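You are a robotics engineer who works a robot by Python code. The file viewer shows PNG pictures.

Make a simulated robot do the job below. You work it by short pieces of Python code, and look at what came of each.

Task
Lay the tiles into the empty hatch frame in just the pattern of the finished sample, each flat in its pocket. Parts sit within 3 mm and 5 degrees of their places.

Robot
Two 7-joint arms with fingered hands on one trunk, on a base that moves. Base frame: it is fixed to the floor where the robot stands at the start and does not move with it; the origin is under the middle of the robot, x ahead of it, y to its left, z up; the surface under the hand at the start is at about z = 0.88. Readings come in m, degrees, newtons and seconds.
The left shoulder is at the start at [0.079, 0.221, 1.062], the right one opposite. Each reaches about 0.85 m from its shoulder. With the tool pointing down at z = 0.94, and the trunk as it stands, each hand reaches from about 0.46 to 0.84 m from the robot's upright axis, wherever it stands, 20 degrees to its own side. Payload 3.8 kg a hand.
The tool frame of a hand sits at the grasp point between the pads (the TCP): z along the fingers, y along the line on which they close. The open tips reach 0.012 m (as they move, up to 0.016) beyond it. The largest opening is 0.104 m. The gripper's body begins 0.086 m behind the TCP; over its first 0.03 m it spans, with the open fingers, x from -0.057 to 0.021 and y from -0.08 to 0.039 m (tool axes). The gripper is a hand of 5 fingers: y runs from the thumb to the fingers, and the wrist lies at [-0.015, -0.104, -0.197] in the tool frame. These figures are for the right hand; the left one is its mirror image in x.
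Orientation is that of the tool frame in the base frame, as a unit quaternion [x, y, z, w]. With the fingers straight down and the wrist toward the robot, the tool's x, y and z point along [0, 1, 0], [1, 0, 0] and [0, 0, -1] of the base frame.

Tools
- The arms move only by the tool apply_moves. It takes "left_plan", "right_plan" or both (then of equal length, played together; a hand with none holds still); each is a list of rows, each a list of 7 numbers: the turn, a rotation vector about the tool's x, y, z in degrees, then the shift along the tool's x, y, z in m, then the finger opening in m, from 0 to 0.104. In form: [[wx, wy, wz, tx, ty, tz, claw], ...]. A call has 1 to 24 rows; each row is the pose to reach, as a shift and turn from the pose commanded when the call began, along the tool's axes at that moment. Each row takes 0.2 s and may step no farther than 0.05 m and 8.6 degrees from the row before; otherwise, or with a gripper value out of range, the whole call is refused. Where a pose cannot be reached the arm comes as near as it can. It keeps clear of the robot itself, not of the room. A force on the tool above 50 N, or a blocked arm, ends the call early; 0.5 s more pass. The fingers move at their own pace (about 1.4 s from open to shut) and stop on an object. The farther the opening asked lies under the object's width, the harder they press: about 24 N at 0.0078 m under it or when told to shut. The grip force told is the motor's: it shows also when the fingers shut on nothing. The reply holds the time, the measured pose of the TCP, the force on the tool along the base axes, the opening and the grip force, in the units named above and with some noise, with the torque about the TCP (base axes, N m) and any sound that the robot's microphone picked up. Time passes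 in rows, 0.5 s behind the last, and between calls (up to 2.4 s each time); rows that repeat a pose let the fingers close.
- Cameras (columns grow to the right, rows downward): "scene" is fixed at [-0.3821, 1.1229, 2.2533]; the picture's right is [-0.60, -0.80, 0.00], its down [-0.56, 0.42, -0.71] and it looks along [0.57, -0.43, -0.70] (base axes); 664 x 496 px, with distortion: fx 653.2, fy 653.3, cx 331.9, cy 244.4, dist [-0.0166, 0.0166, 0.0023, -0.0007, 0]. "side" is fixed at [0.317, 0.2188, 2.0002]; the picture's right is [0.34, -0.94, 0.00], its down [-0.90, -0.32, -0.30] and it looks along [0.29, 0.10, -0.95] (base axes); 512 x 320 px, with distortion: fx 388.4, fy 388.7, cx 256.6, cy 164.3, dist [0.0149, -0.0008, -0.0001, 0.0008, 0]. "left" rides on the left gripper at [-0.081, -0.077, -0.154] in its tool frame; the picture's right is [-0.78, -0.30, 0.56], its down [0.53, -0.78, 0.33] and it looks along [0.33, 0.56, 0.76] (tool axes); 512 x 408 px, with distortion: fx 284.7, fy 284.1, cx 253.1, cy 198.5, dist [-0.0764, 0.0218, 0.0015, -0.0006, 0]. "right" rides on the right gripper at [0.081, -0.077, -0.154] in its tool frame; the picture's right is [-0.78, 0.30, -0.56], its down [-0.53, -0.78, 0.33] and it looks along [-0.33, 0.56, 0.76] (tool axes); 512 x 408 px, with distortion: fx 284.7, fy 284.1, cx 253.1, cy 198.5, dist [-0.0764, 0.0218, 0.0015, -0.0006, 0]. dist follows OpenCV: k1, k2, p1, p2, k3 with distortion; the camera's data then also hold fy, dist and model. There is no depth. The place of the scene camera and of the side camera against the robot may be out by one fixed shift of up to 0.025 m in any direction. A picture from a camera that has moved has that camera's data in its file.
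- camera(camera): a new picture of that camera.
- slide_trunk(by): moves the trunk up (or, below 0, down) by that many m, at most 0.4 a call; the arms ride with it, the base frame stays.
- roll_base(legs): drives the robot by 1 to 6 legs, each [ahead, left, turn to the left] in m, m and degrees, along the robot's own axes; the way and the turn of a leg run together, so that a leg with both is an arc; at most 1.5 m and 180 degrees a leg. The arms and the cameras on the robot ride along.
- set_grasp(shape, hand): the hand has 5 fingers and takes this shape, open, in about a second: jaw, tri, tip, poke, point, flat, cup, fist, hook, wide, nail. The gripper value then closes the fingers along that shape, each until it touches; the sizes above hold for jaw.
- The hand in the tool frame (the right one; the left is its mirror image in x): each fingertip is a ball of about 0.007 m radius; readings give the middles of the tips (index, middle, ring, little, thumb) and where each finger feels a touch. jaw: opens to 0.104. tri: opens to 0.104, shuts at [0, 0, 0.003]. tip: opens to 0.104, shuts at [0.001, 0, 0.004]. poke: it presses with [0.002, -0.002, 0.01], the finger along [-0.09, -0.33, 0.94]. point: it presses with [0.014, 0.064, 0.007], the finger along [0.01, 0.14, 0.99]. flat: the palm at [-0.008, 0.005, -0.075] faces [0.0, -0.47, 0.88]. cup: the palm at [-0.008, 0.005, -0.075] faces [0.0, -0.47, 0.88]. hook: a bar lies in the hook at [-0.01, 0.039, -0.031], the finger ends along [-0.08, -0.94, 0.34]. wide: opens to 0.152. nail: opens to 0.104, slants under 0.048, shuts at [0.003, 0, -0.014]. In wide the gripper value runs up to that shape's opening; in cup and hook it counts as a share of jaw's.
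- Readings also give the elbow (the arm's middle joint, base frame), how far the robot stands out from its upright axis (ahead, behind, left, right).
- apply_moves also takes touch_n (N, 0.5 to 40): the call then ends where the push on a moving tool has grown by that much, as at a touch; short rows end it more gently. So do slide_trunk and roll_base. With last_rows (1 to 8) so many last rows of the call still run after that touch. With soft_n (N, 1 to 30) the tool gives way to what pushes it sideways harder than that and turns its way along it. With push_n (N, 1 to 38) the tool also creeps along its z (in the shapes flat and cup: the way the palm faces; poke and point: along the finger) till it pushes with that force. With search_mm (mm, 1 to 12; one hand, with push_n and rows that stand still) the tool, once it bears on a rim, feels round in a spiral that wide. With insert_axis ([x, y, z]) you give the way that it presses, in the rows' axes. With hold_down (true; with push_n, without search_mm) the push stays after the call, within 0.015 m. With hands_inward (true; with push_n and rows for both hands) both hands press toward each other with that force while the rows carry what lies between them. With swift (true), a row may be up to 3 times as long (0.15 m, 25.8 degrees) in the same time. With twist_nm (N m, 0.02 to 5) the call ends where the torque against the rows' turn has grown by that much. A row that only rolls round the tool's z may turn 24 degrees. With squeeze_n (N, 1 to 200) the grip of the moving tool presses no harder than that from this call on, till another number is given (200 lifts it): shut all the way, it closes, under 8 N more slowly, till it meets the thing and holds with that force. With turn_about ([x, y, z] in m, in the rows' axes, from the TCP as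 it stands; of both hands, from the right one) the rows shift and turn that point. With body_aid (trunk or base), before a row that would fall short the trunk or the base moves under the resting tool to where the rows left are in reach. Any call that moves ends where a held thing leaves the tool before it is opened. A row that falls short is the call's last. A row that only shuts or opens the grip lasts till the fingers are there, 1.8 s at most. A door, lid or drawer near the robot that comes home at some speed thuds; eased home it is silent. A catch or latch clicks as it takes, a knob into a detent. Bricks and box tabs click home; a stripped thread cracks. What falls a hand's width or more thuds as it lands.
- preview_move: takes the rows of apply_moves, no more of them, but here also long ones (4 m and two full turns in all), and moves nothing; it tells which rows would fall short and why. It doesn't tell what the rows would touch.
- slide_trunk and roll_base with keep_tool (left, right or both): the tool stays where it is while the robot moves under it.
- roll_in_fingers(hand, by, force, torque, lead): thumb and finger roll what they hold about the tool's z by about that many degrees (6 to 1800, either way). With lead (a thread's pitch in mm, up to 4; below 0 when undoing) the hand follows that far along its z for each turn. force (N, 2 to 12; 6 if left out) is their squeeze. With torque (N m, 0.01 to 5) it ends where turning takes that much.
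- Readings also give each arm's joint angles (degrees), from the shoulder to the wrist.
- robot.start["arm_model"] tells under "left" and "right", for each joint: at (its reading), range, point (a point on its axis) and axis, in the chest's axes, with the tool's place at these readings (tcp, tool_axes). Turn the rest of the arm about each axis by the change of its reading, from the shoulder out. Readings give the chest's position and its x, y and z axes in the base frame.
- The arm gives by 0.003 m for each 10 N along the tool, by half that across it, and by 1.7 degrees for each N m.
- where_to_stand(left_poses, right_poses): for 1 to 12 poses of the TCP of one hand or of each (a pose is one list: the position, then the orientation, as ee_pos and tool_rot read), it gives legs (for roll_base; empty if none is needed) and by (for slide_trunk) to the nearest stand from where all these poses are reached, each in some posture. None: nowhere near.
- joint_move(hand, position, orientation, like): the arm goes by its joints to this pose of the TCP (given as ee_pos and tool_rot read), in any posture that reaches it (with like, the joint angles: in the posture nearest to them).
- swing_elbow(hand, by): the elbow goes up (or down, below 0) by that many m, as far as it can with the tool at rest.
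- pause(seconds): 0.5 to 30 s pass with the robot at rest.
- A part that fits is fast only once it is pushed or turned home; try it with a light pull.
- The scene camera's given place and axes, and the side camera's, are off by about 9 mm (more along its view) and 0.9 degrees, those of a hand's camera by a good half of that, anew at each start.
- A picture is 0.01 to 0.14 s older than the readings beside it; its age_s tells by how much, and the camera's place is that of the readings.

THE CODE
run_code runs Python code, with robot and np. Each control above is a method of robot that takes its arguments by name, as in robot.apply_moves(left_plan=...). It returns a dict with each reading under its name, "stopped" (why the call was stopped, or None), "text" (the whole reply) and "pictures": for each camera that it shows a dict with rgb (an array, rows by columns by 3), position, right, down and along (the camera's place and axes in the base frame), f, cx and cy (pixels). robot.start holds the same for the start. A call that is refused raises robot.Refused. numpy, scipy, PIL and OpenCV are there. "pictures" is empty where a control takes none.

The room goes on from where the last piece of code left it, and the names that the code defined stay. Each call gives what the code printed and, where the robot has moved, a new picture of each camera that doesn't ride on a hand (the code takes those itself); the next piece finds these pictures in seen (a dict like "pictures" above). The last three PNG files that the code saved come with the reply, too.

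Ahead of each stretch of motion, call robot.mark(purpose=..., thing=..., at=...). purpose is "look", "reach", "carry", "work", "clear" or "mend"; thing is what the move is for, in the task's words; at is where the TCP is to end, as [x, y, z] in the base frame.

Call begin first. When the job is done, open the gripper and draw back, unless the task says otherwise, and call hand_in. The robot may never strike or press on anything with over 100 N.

Request:
begin()

```text
The code runs in /workdir/runs/start0.
t: 0.0
left_ee_pos: [0.463, 0.3765, 1.1004]
left_tool_rot: [0.707, 0.707, 0.0, 0.001]
left_force: [-0.5, -0.5, 0.4]
left_wrist_torque: [0.01, 0.02, -0.06]
left_grip_width: 0.1038
left_grip_force: 0.2
left_shape: jaw
left_fingertips: [[-0.0061, 0.0574, 0.0028], [0.0109, 0.0592, 0.0042], [0.0282, 0.0601, 0.0001], [0.0429, 0.0568, -0.0182], [0.0005, -0.0593, 0.0022]]
left_joint angles: [72.8, 63.6, -4.9, 110.7, 71.9, -115.1, 22.9]
left_elbow: [0.2056, 0.4821, 1.0192]
right_ee_pos: [0.6022, -0.0799, 1.1368]
right_tool_rot: [0.707, 0.707, 0.0, 0.001]
right_force: [-0.3, 0.6, -0.1]
right_wrist_torque: [0.03, 0.0, 0.0]
right_grip_width: 0.1034
right_grip_force: 0.0
right_shape: jaw
right_fingertips: [[0.0069, 0.0576, 0.003], [-0.0109, 0.0587, 0.0043], [-0.0281, 0.0588, 0.0004], [-0.0431, 0.0561, -0.0188], [0.0, -0.0592, 0.002]]
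right_joint angles: [119.2, 24.8, -63.7, 80.1, -112.8, 102.1, -131.7]
right_elbow: [0.3431, -0.3194, 1.1488]
trunk travel left (down, up): [-0.15, 0.306]
robot x, y, heading: [-0.0019, -0.0014, 0.0]
stands out: [0.677, 0.316, 0.557, 0.398]
chest position: [0.0415, -0.0006, 1.0709]
chest axes: [[0.97, 0.0, -0.243], [0.0, 1.0, -0.0001], [0.243, 0.0001, 0.97]]
at 0 s; pictures: scene, side
```

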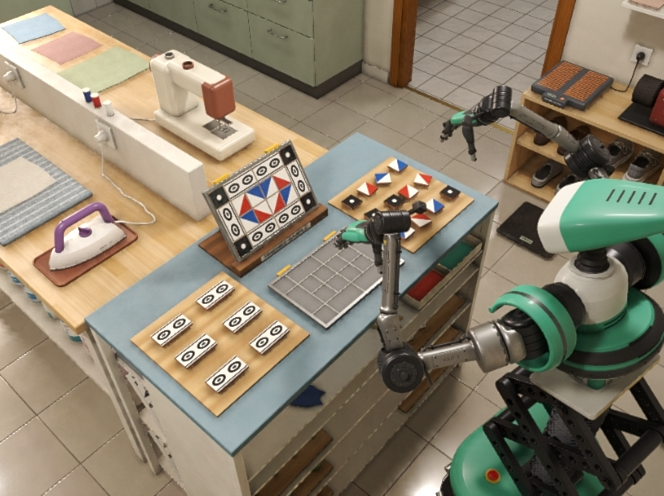

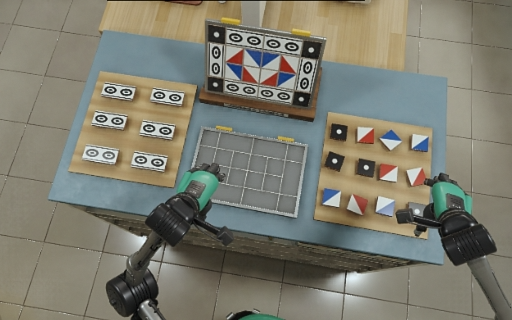

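```python
import cv2, os
from PIL import Image
print(robot.start.keys())
print(robot.start['pictures'].keys())
for k,p in robot.start['pictures'].items():
    print(k,{a:(b if a!='rgb' else b.shape) for a,b in p.items()})
def save(img,name,s=1,box=None):
    if box is not None:
        img=img[box[1]:box[3],box[0]:box[2]]
    img=cv2.resize(img,None,fx=s,fy=s,interpolation=cv2.INTER_CUBIC)
    Image.fromarray(img).save(name)
P={}
for c in ['left','right','side','scene']:
    r=robot.camera(camera=c)
    P[c]=r['pictures'][c]
    print(c,{a:(b if a!='rgb' else b.shape) for a,b in P[c].items()})
save(P['left']['rgb'],'l.png',2)
save(P['right']['rgb'],'r.png',2)
save(P['side']['rgb'],'s.png',4,(50,0,470,270))
print(robot.start['arm_model'])
```

```text
dict_keys(['stopped', 'text', 't', 'left_ee_pos', 'left_tool_rot', 'left_force', 'left_wrist_torque', 'left_grip_width', 'left_grip_force', 'left_shape', 'left_fingertips', 'left_joint angles', 'left_elbow', 'right_ee_pos', 'right_tool_rot', 'right_force', 'right_wrist_torque', 'right_grip_width', 'right_grip_force', 'right_shape', 'right_fingertips', 'right_joint angles', 'right_elbow', 'trunk travel left (down, up)', 'robot x, y, heading', 'stands out', 'chest position', 'chest axes', 'pictures', 'arm_model'])
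dict_keys(['scene', 'right', 'left', 'side'])
scene {'position': array([-0.3821,  1.1229,  2.2533]), 'right': array([-0.5978, -0.8017,  0.    ]), 'down': array([-0.5624,  0.4193, -0.7126]), 'along': array([ 0.5713, -0.426 , -0.7015]), 'f': 653.2, 'cx': 331.9, 'cy': 244.4, 'fy': 653.3, 'dist': array([-0.0166,  0.0166,  0.0023, -0.0007,  0.    ]), 'model': 'radial', 'age_s': 0.068, 'rgb': (496, 664, 3)}
right {'position': array([5.2420e-01, 6.0000e-04, 1.2924e+00]), 'right': array([ 0.2949, -0.7761,  0.5574]), 'down': array([-0.777 , -0.5343, -0.3329]), 'along': array([ 0.5562, -0.3348, -0.7606]), 'f': 284.7, 'cx': 253.1, 'cy': 198.5, 'fy': 284.1, 'dist': array([-0.0764,  0.0218,  0.0015, -0.0006,  0.    ]), 'model': 'radial', 'age_s': 0.03, 'rgb': (408, 512, 3)}
left {'position': array([0.3856, 0.2945, 1.2531]), 'right': array([-0.296 , -0.7759, -0.557 ]), 'down': array([-0.7768,  0.5349, -0.3323]), 'along': array([ 0.5558,  0.3344, -0.7611]), 'f': 284.7, 'cx': 253.1, 'cy': 198.5, 'fy': 284.1, 'dist': array([-0.0764,  0.0218,  0.0015, -0.0006,  0.    ]), 'model': 'radial', 'age_s': 0.023, 'rgb': (408, 512, 3)}
side {'position': array([0.317 , 0.2188, 2.0002]), 'right': array([ 0.3411, -0.94  ,  0.    ]), 'down': array([-0.8955, -0.3249, -0.304 ]), 'along': array([ 0.2858,  0.1037, -0.9527]), 'f': 388.4, 'cx': 256.6, 'cy': 164.3, 'fy': 388.7, 'dist': array([ 0.0149, -0.0008, -0.0001,  0.0008,  0.    ]), 'model': 'radial', 'age_s': 0.08, 'rgb': (320, 512, 3)}
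left {'position': array([0.3856, 0.2945, 1.2531]), 'right': array([-0.296 , -0.7759, -0.557 ]), 'down': array([-0.7768,  0.5349, -0.3323]), 'along': array([ 0.5558,  0.3344, -0.7611]), 'f': 284.7, 'cx': 253.1, 'cy': 198.5, 'fy': 284.1, 'dist': array([-0.0764,  0.0218,  0.0015, -0.0006,  0.    ]), 'model': 'radial', 'age_s': 0.023, 'rgb': (408, 512, 3)}
right {'position': array([5.2420e-01, 6.0000e-04, 1.2924e+00]), 'right': array([ 0.2949, -0.7761,  0.5574]), 'down': array([-0.777 , -0.5343, -0.3329]), 'along': array([ 0.5562, -0.3348, -0.7606]), 'f': 284.7, 'cx': 253.1, 'cy': 198.5, 'fy': 284.1, 'dist': array([-0.0764,  0.0218,  0.0015, -0.0006,  0.    ]), 'model': 'radial', 'age_s': 0.03, 'rgb': (408, 512, 3)}
side {'position': array([0.317 , 0.2188, 2.0002]), 'right': array([ 0.3411, -0.94  ,  0.    ]), 'down': array([-0.8955, -0.3249, -0.304 ]), 'along': array([ 0.2858,  0.1037, -0.9527]), 'f': 388.4, 'cx': 256.6, 'cy': 164.3, 'fy': 388.7, 'dist': array([ 0.0149, -0.0008, -0.0001,  0.0008,  0.    ]), 'model': 'radial', 'age_s': 0.08, 'rgb': (320, 512, 3)}
scene {'position': array([-0.3821,  1.1229,  2.2533]), 'right': array([-0.5978, -0.8017,  0.    ]), 'down': array([-0.5624,  0.4193, -0.7126]), 'along': array([ 0.5713, -0.426 , -0.7015]), 'f': 653.2, 'cx': 331.9, 'cy': 244.4, 'fy': 653.3, 'dist': array([-0.0166,  0.0166,  0.0023, -0.0007,  0.    ]), 'model': 'radial', 'age_s': 0.068, 'rgb': (496, 664, 3)}
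{'left': {'at': [72.76, 63.61, -4.89, 110.71, 71.92, -115.12, 22.89], 'range': [[-66.0, 170.0], [-23.0, 147.0], [-147.0, 147.0], [2.0, 144.0], [-164.0, 164.0], [-115.0, 115.0], [-172.0, 172.0]], 'point': [[0.0396, 0.152, 0.0002], [0.0396, 0.221, 0.0002], [0.0768, 0.2995, -0.0113], [0.1744, 0.4815, -0.0107], [0.2104, 0.4689, 0.0914], [0.2537, 0.3903, 0.2956], [0.2965, 0.3903, 0.2611]], 'axis': [[0.0, -1.0, -0.0001], [0.2961, -0.0001, 0.9551], [-0.4245, -0.8958, 0.1315], [0.8273, -0.4428, -0.3458], [-0.1941, 0.3524, -0.9155], [-0.2444, -0.9212, -0.3027], [-0.7779, -0.0001, 0.6284]], 'slides': [False, False, False, False, False, False, False], 'tcp': [0.4029, 0.3753, 0.1297], 'tool_axes': [[0.0, 1.0, 0.0002], [0.97, 0.0, 0.243], [0.243, 0.0002, -0.97]]}, 'right': {'at': [119.21, 24.77, -63.67, 80.1, -112.83, 102.11, -131.73], 'range': [[-66.0, 170.0], [-23.0, 147.0], [-147.0, 147.0], [2.0, 144.0], [-164.0, 164.0], [-115.0, 115.0], [-172.0, 172.0]], 'point': [[0.0396, -0.1522, 0.0002], [0.0396, -0.2212, 0.0002], [0.109, -0.2579, 0.039], [0.2743, -0.3195, 0.1465], [0.3226, -0.2592, 0.2235], [0.3774, -0.0965, 0.3659], [0.4202, -0.0965, 0.3313]], 'axis': [[0.0, -1.0, -0.0001], [0.4884, 0.0001, -0.8726], [0.7924, -0.419, 0.4434], [-0.5998, -0.4028, 0.6914], [0.2457, 0.7296, 0.6382], [-0.4691, 0.6657, -0.5804], [0.7779, 0.0002, -0.6284]], 'slides': [False, False, False, False, False, False, False], 'tcp': [0.5266, -0.0815, 0.1999], 'tool_axes': [[-0.0002, 1.0, 0.0001], [0.97, 0.0001, 0.2431], [0.2431, 0.0001, -0.97]]}}
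at 0 s; pictures: l.png, r.png, s.png
```

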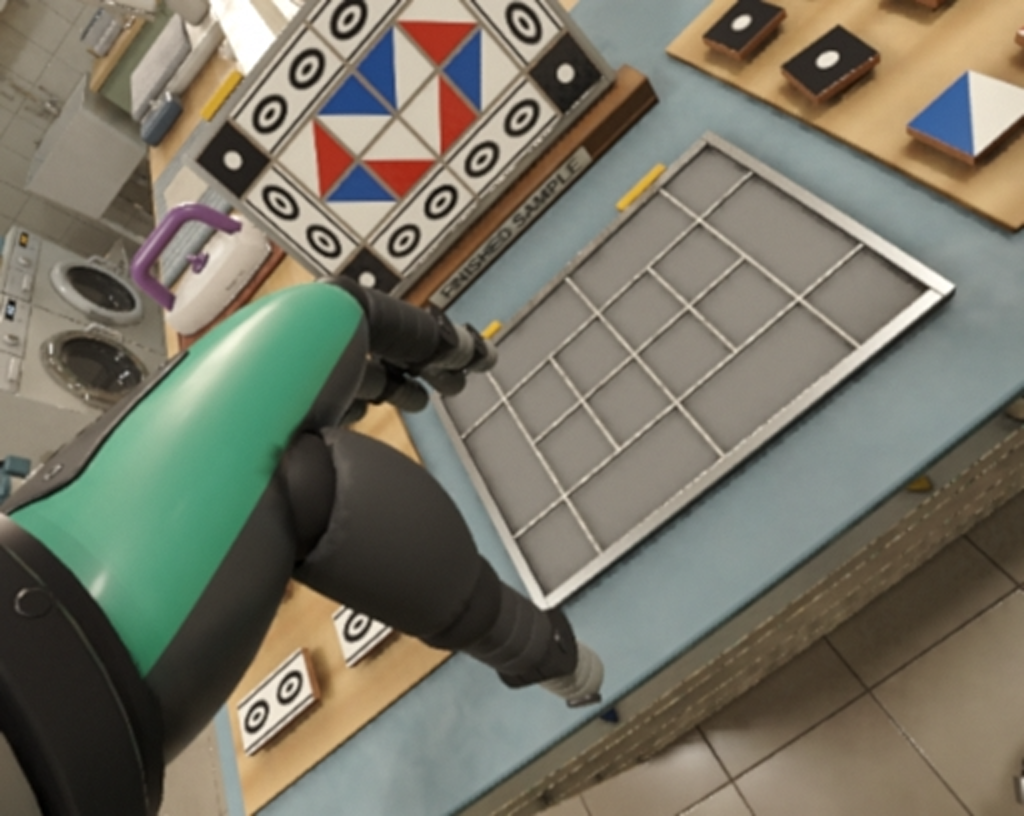

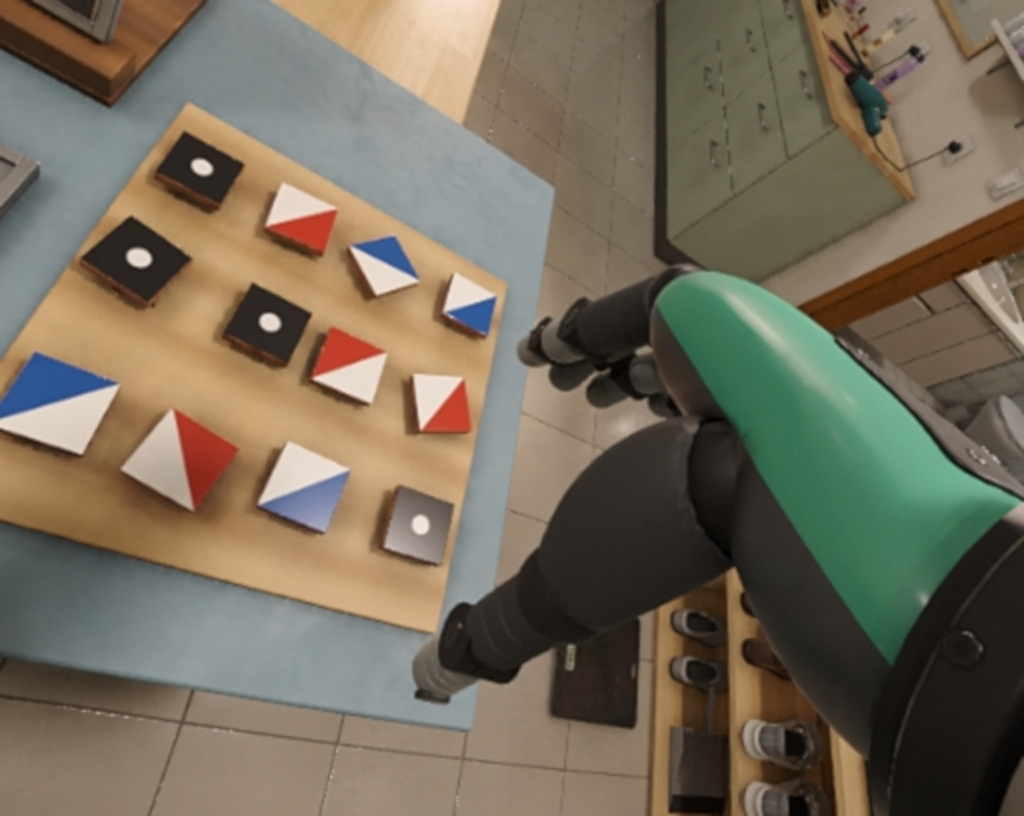

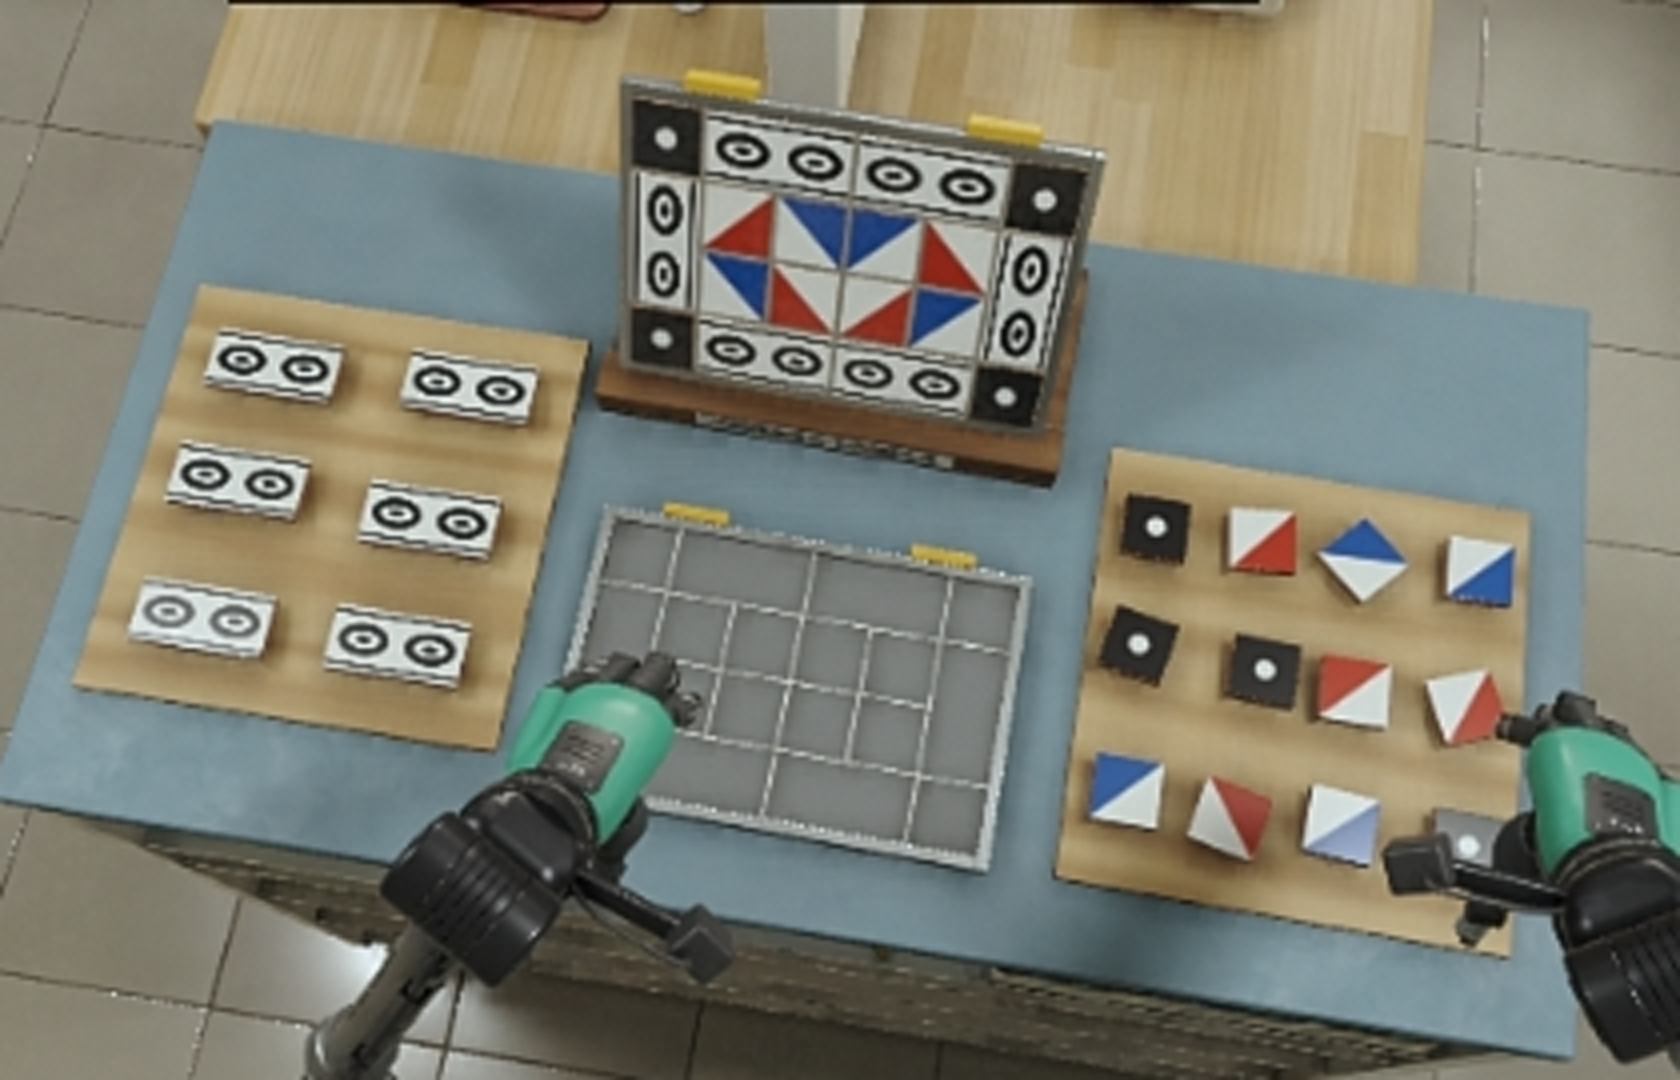

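```python
def grab(c,n=6):
    ims=[];pos=[];ax=[]
    for i in range(n):
        p=robot.camera(camera=c)['pictures'][c]
        ims.append(p['rgb'].astype(np.float32))
    q=dict(p); q['rgbf']=np.mean(ims,0); q['rgb']=np.clip(q['rgbf']+.5,0,255).astype(np.uint8)
    return q
P0={c:grab(c,8) for c in ['left','right','side','scene']}
save(P0['scene']['rgb'],'a.png',6,(300,130,500,280))
save(P0['scene']['rgb'],'b.png',5,(120,220,400,430))
save(P0['left']['rgb'],'c.png',5,(280,0,512,200))
r=robot.camera(camera='left'); print(r['text'])
```

```text
taken
at 0 s; pictures: a.png, b.png, c.png
```

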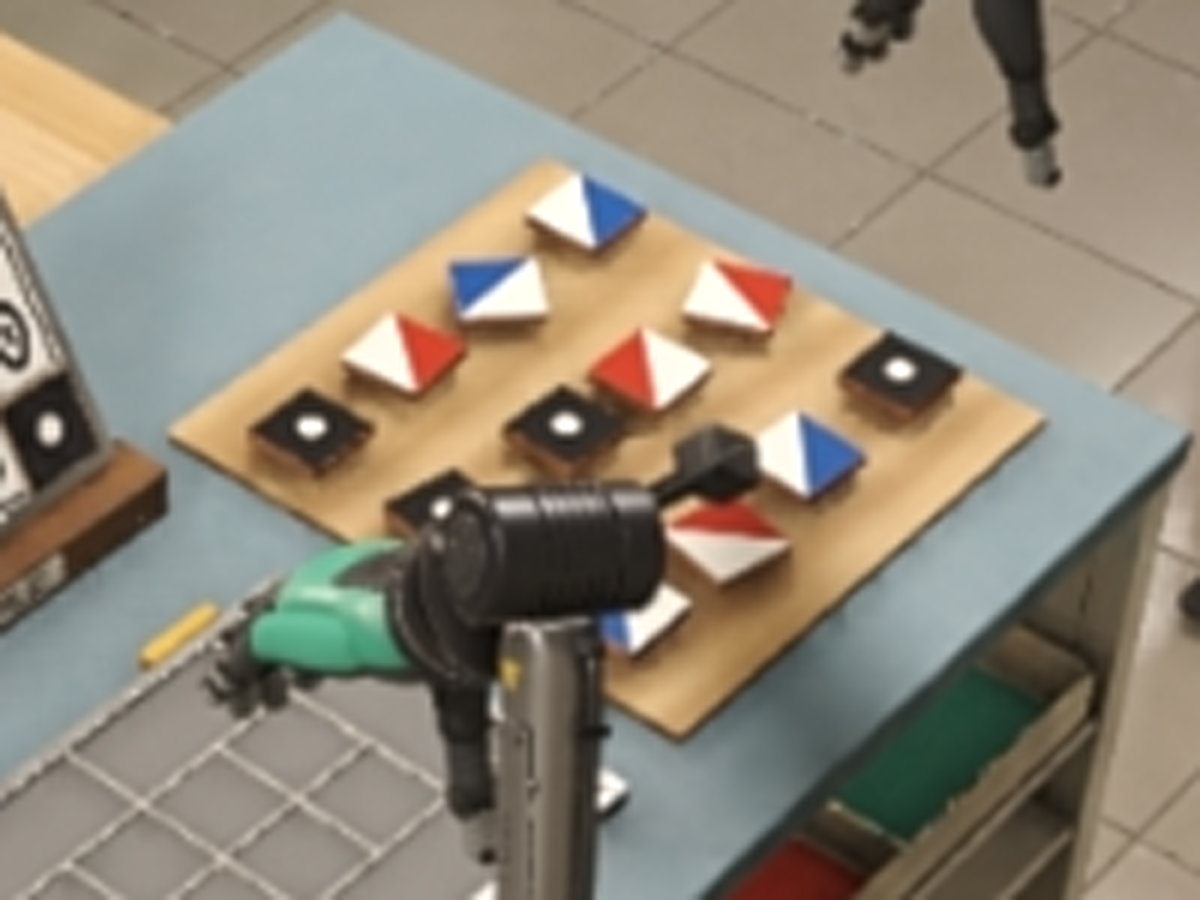

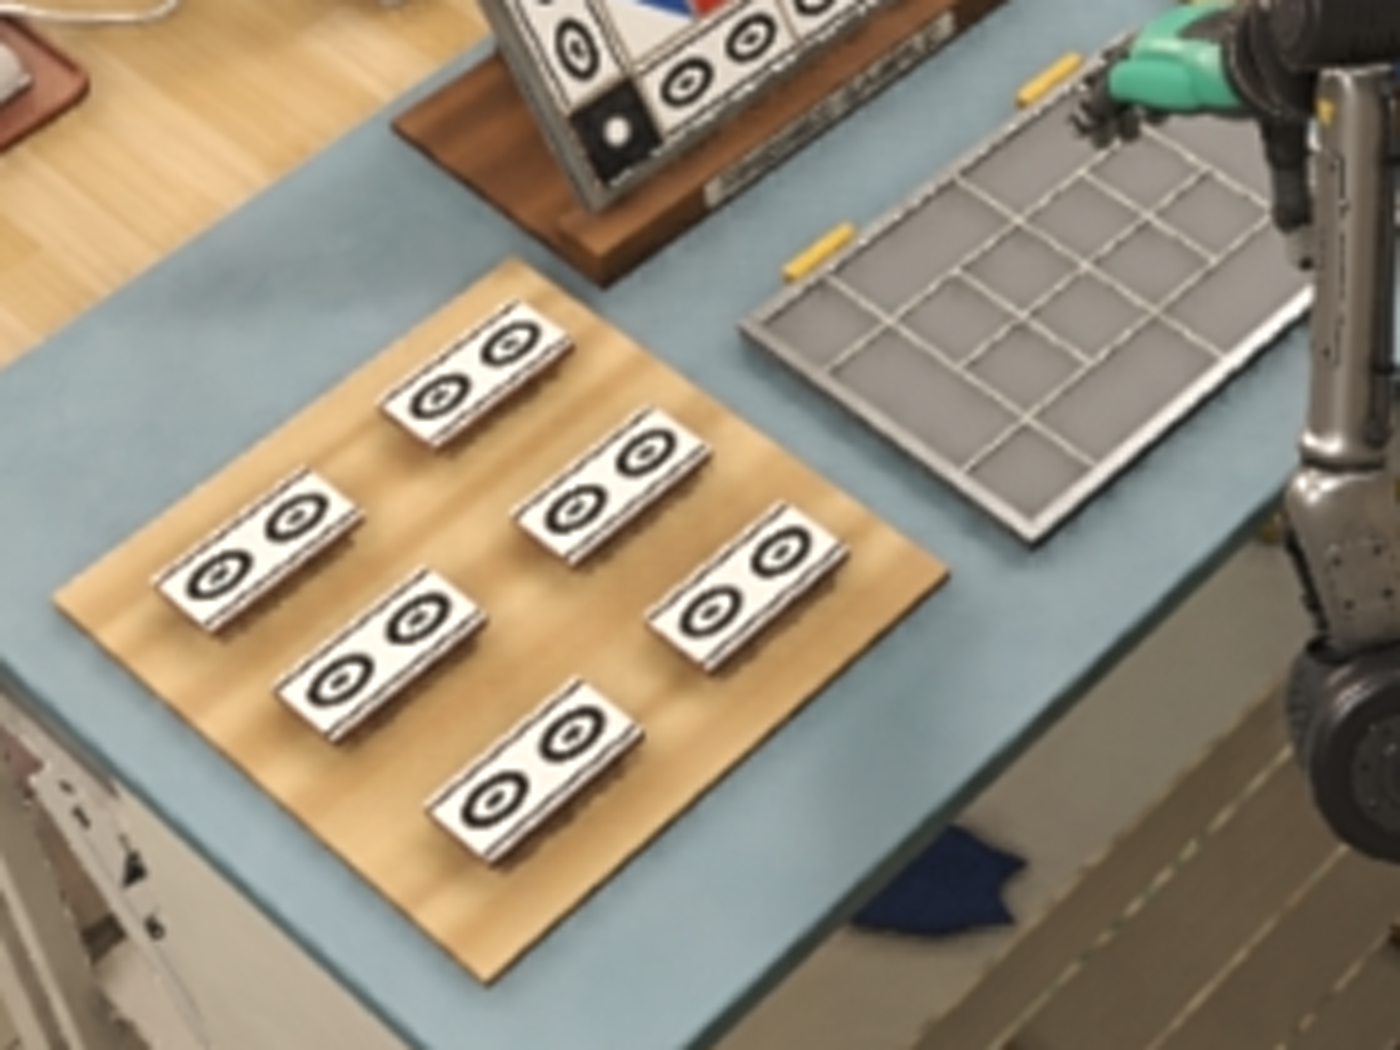

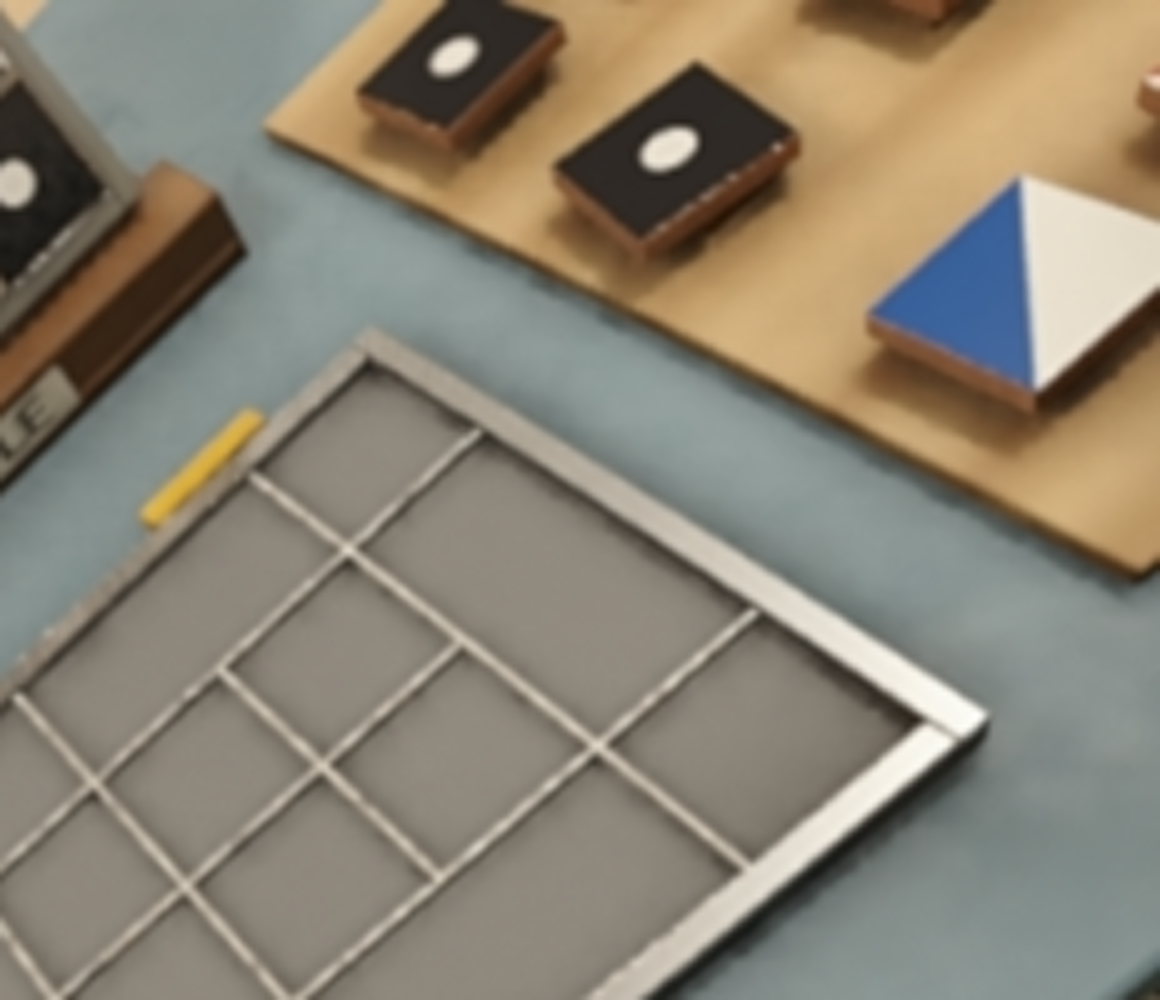

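```python
from scipy.spatial.transform import Rotation as Rot
from scipy.optimize import least_squares
np.set_printoptions(precision=4,suppress=True,linewidth=150)
def camR(p):
    R=np.array([p['right'],p['down'],p['along']],float)
    u,s,vt=np.linalg.svd(R); return u@vt
def K(p): return np.array([[p['f'],0,p['cx']],[0,p['fy'],p['cy']],[0,0,1.]])
def proj(p,X):
    X=np.atleast_2d(np.asarray(X,float))
    c=(X-p['position'])@camR(p).T
    x=c[:,0]/c[:,2];y=c[:,1]/c[:,2]
    k1,k2,p1,p2,k3=p['dist']; r2=x*x+y*y
    d=1+k1*r2+k2*r2*r2+k3*r2**3
    xd=x*d+2*p1*x*y+p2*(r2+2*x*x); yd=y*d+p1*(r2+2*y*y)+2*p2*x*y
    return np.c_[p['f']*xd+p['cx'],p['fy']*yd+p['cy']]
def ray(p,uv):
    uv=np.atleast_2d(np.asarray(uv,float))
    n=cv2.undistortPointsIter(uv.reshape(-1,1,2),K(p),np.array(p['dist'],float),None,None,(cv2.TERM_CRITERIA_COUNT|cv2.TERM_CRITERIA_EPS,50,1e-9)).reshape(-1,2)
    d=np.c_[n,np.ones(len(n))]@camR(p)
    return d/np.linalg.norm(d,axis=1,keepdims=True)
def onz(p,uv,z):
    d=ray(p,uv); t=(z-p['position'][2])/d[:,2]
    return p['position']+d*t[:,None]
def tri(obs):
    A=np.zeros((3,3));b=np.zeros(3)
    for p,uv in obs:
        d=ray(p,uv)[0]; M=np.eye(3)-np.outer(d,d); A+=M; b+=M@p['position']
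    X=np.linalg.solve(A,b)
    return X,[np.round(proj(p,X)[0]-uv,1) for p,uv in obs]
def up(u,v,s,x0=0,y0=0): return np.array([(u+.5)/s-.5+x0,(v+.5)/s-.5+y0])
L,Rr,Sd,Sc=P0['left'],P0['right'],P0['side'],P0['scene']
# black tile dots
print(tri([(L,up(454,55,5,280,0)),(Rr,up(202,167,2))]))
print(tri([(L,up(668,148,5,280,0)),(Rr,up(139,258,2))]))
print(tri([(L,up(454,55,5,280,0)),(Rr,up(202,167,2)),(Sd,up(1155,526,4,50,0)),(Sc,up(311,427,6,300,130))]))
print('board corner',tri([(L,up(265,125,5,280,0)),(Rr,up(189,102,2))]))
print('blue tile',tri([(L,up(1021,177,5,280,0)),(Rr,up(119,384,2))]))
print('blue tile',tri([(L,up(868,315,5,280,0)),(Rr,up(36,352,2))]))
print('frame corner',tri([(L,up(370,330,5,280,0)),(Rr,up(40,163,2))]))
def ortho(p,z,x0,x1,y0,y1,res=0.0005,key='rgb'):
    xs=np.arange(x1,x0,-res); ys=np.arange(y1,y0,-res)
    X,Y=np.meshgrid(xs,ys,indexing='ij')
    uv=proj(p,np.c_[X.ravel(),Y.ravel(),np.full(X.size,z)]).astype(np.float32)
    return cv2.remap(p[key],uv[:,0].reshape(X.shape),uv[:,1].reshape(X.shape),cv2.INTER_CUBIC)
Image.fromarray(ortho(Sd,0.89,0.35,0.95,-0.25,0.85,0.0007)).save('a.png')
Image.fromarray(ortho(L,0.885,0.35,0.95,-0.25,0.85,0.0007)).save('b.png')
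Image.fromarray(ortho(Rr,0.895,0.35,0.95,-0.25,0.85,0.0007)).save('c.png')
```

```text
(array([0.8173, 0.1301, 0.911 ]), [array([-1.1, -0.6]), array([-0.2,  1.4])])
(array([0.7256, 0.1161, 0.91  ]), [array([-1.2, -0.6]), array([-0.2,  1.4])])
(array([0.8298, 0.1347, 0.9031]), [array([-6.2,  2.2]), array([ 1.2, -1.7]), array([1.7, 0.8]), array([2. , 1.3])])
board corner (array([0.8777, 0.1785, 0.8926]), [array([-1.2, -0.8]), array([-0.2,  1.7])])
blue tile (array([0.6456, 0.0746, 0.9092]), [array([-1.8, -0.6]), array([-0.3,  1.8])])
blue tile (array([0.6382, 0.1201, 0.908 ]), [array([-1.8, -0.8]), array([-0.3,  2. ])])
frame corner (array([0.7528, 0.2044, 0.8972]), [array([-1.2, -0.7]), array([-0.1,  1.7])])
at 0 s; pictures: a.png, b.png, c.png
```

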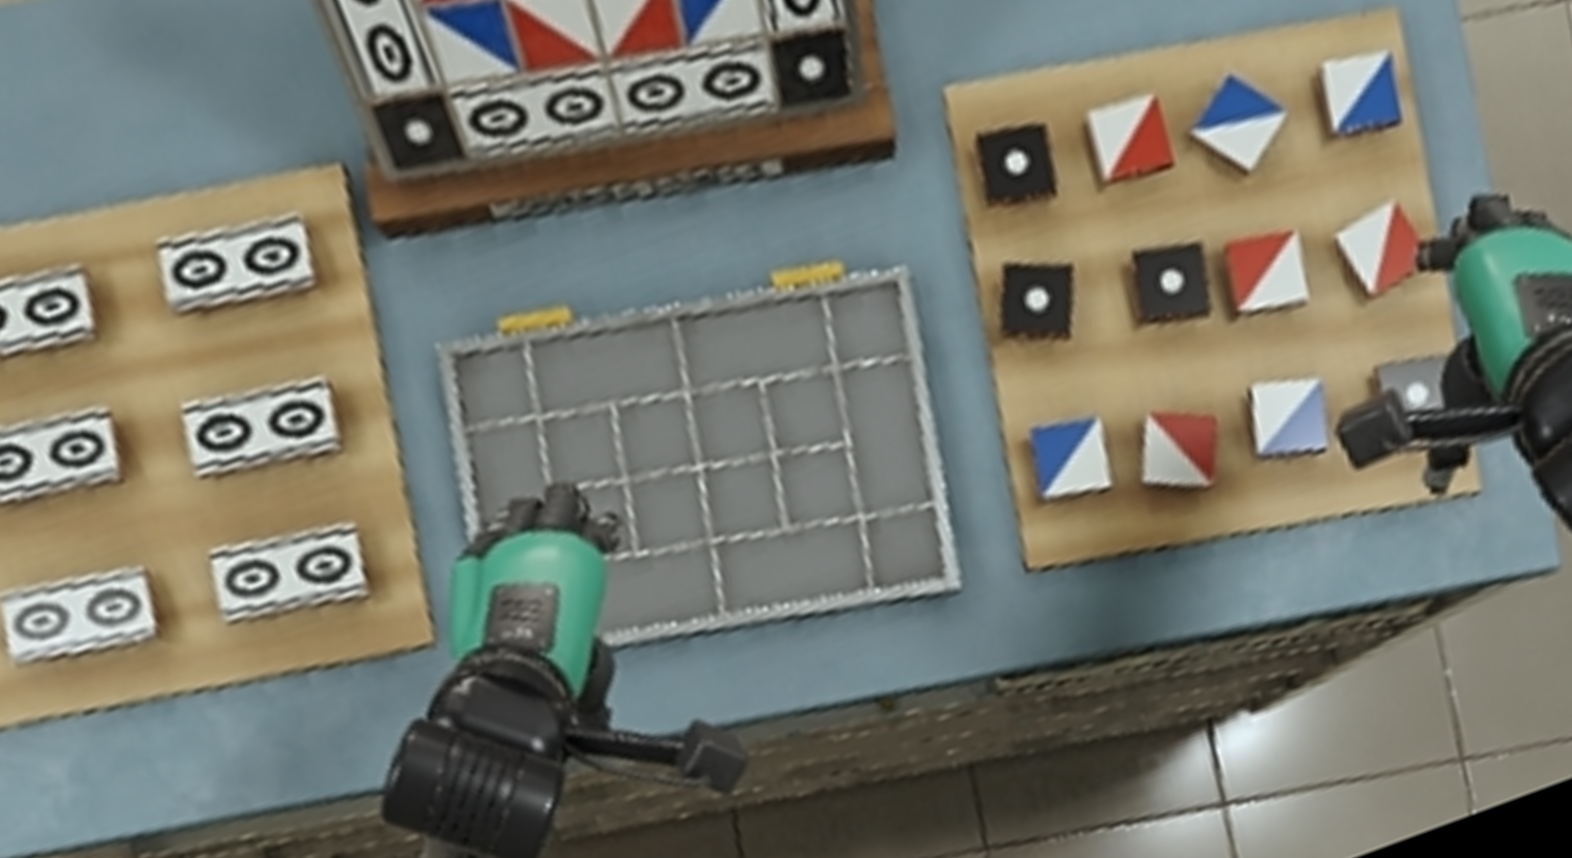

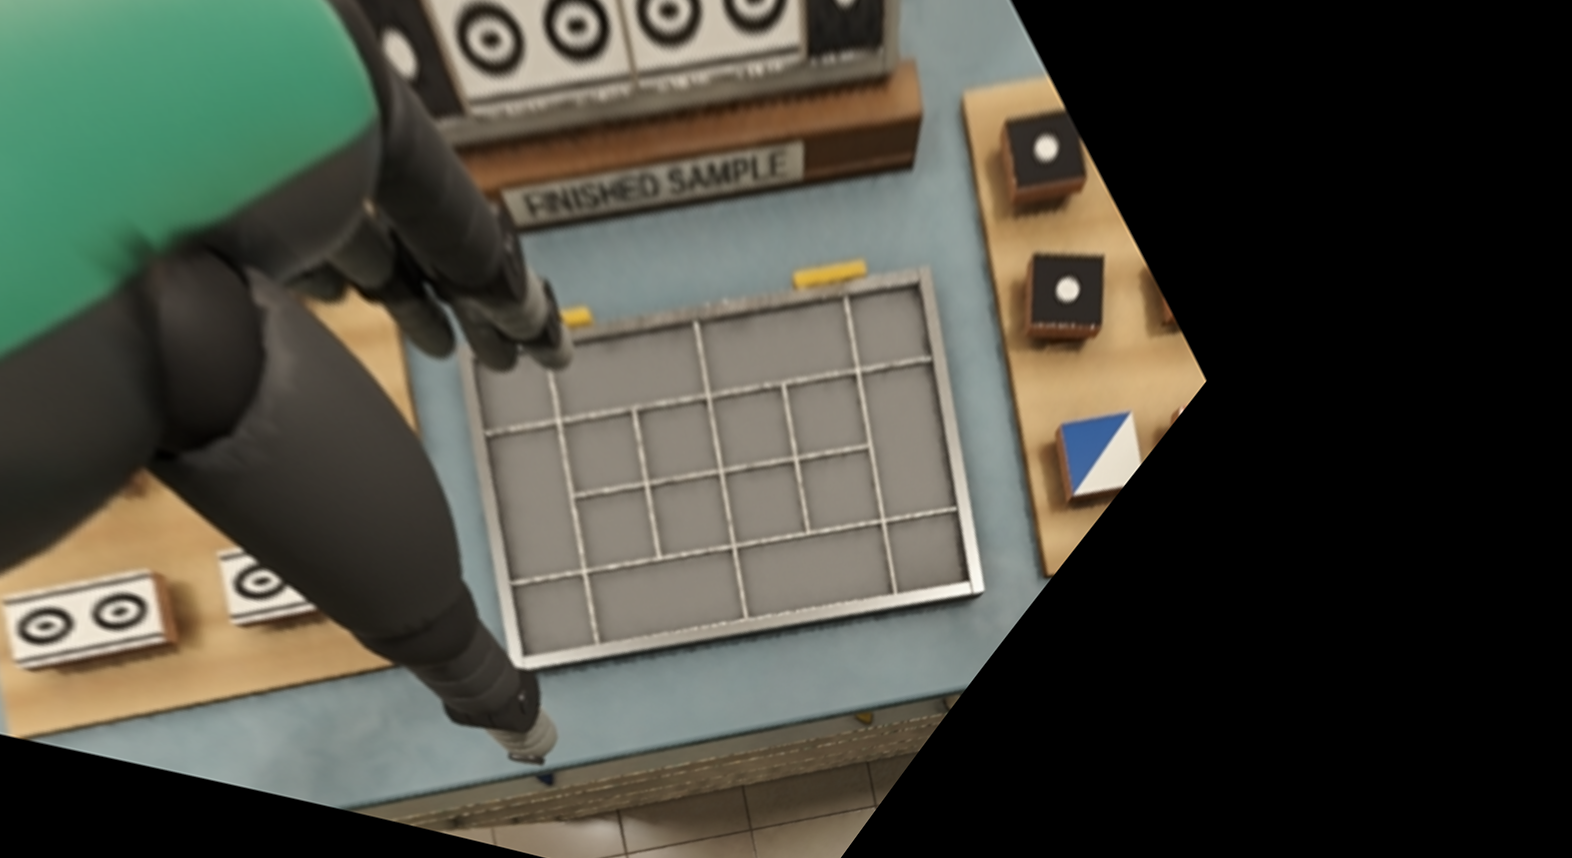

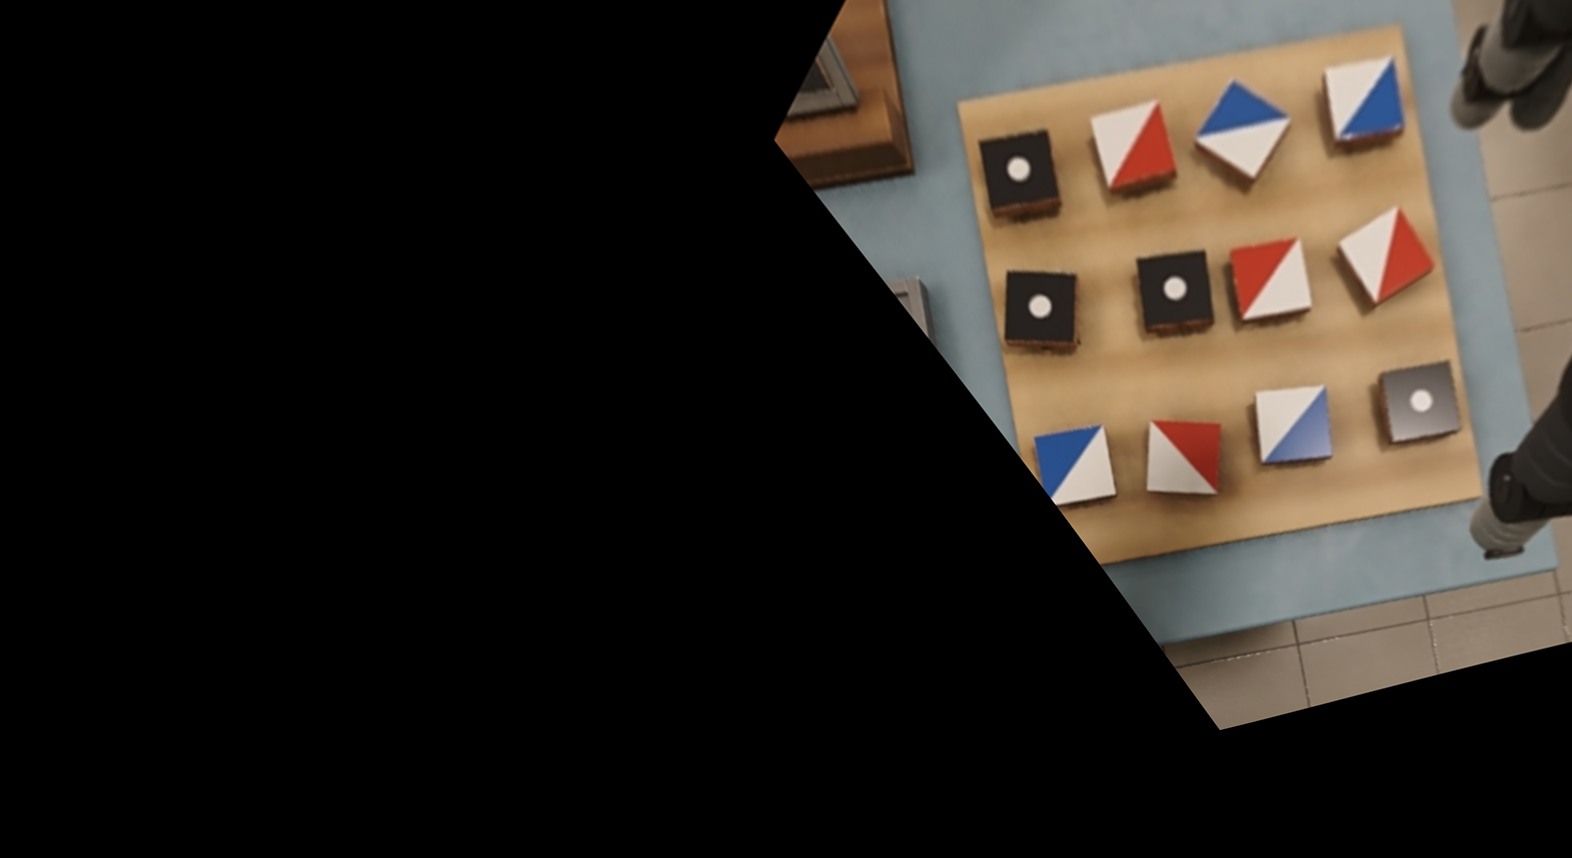

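```python
def enh(img,g=0.7):
    return (255*(np.clip(img/255.,0,1))**g).astype(np.uint8)
def save2(p,name,s,box,g=0.7):
    im=p['rgbf'][box[1]:box[3],box[0]:box[2]]
    im=cv2.resize(im,None,fx=s,fy=s,interpolation=cv2.INTER_LANCZOS4)
    Image.fromarray(enh(im,g)).save(name)
save2(L,'a.png',9,(340,0,512,100))
save2(Rr,'b.png',9,(30,55,190,195))
save2(L,'c.png',6,(85,0,335,170))
```

```text
at 0 s; pictures: a.png, b.png, c.png
```

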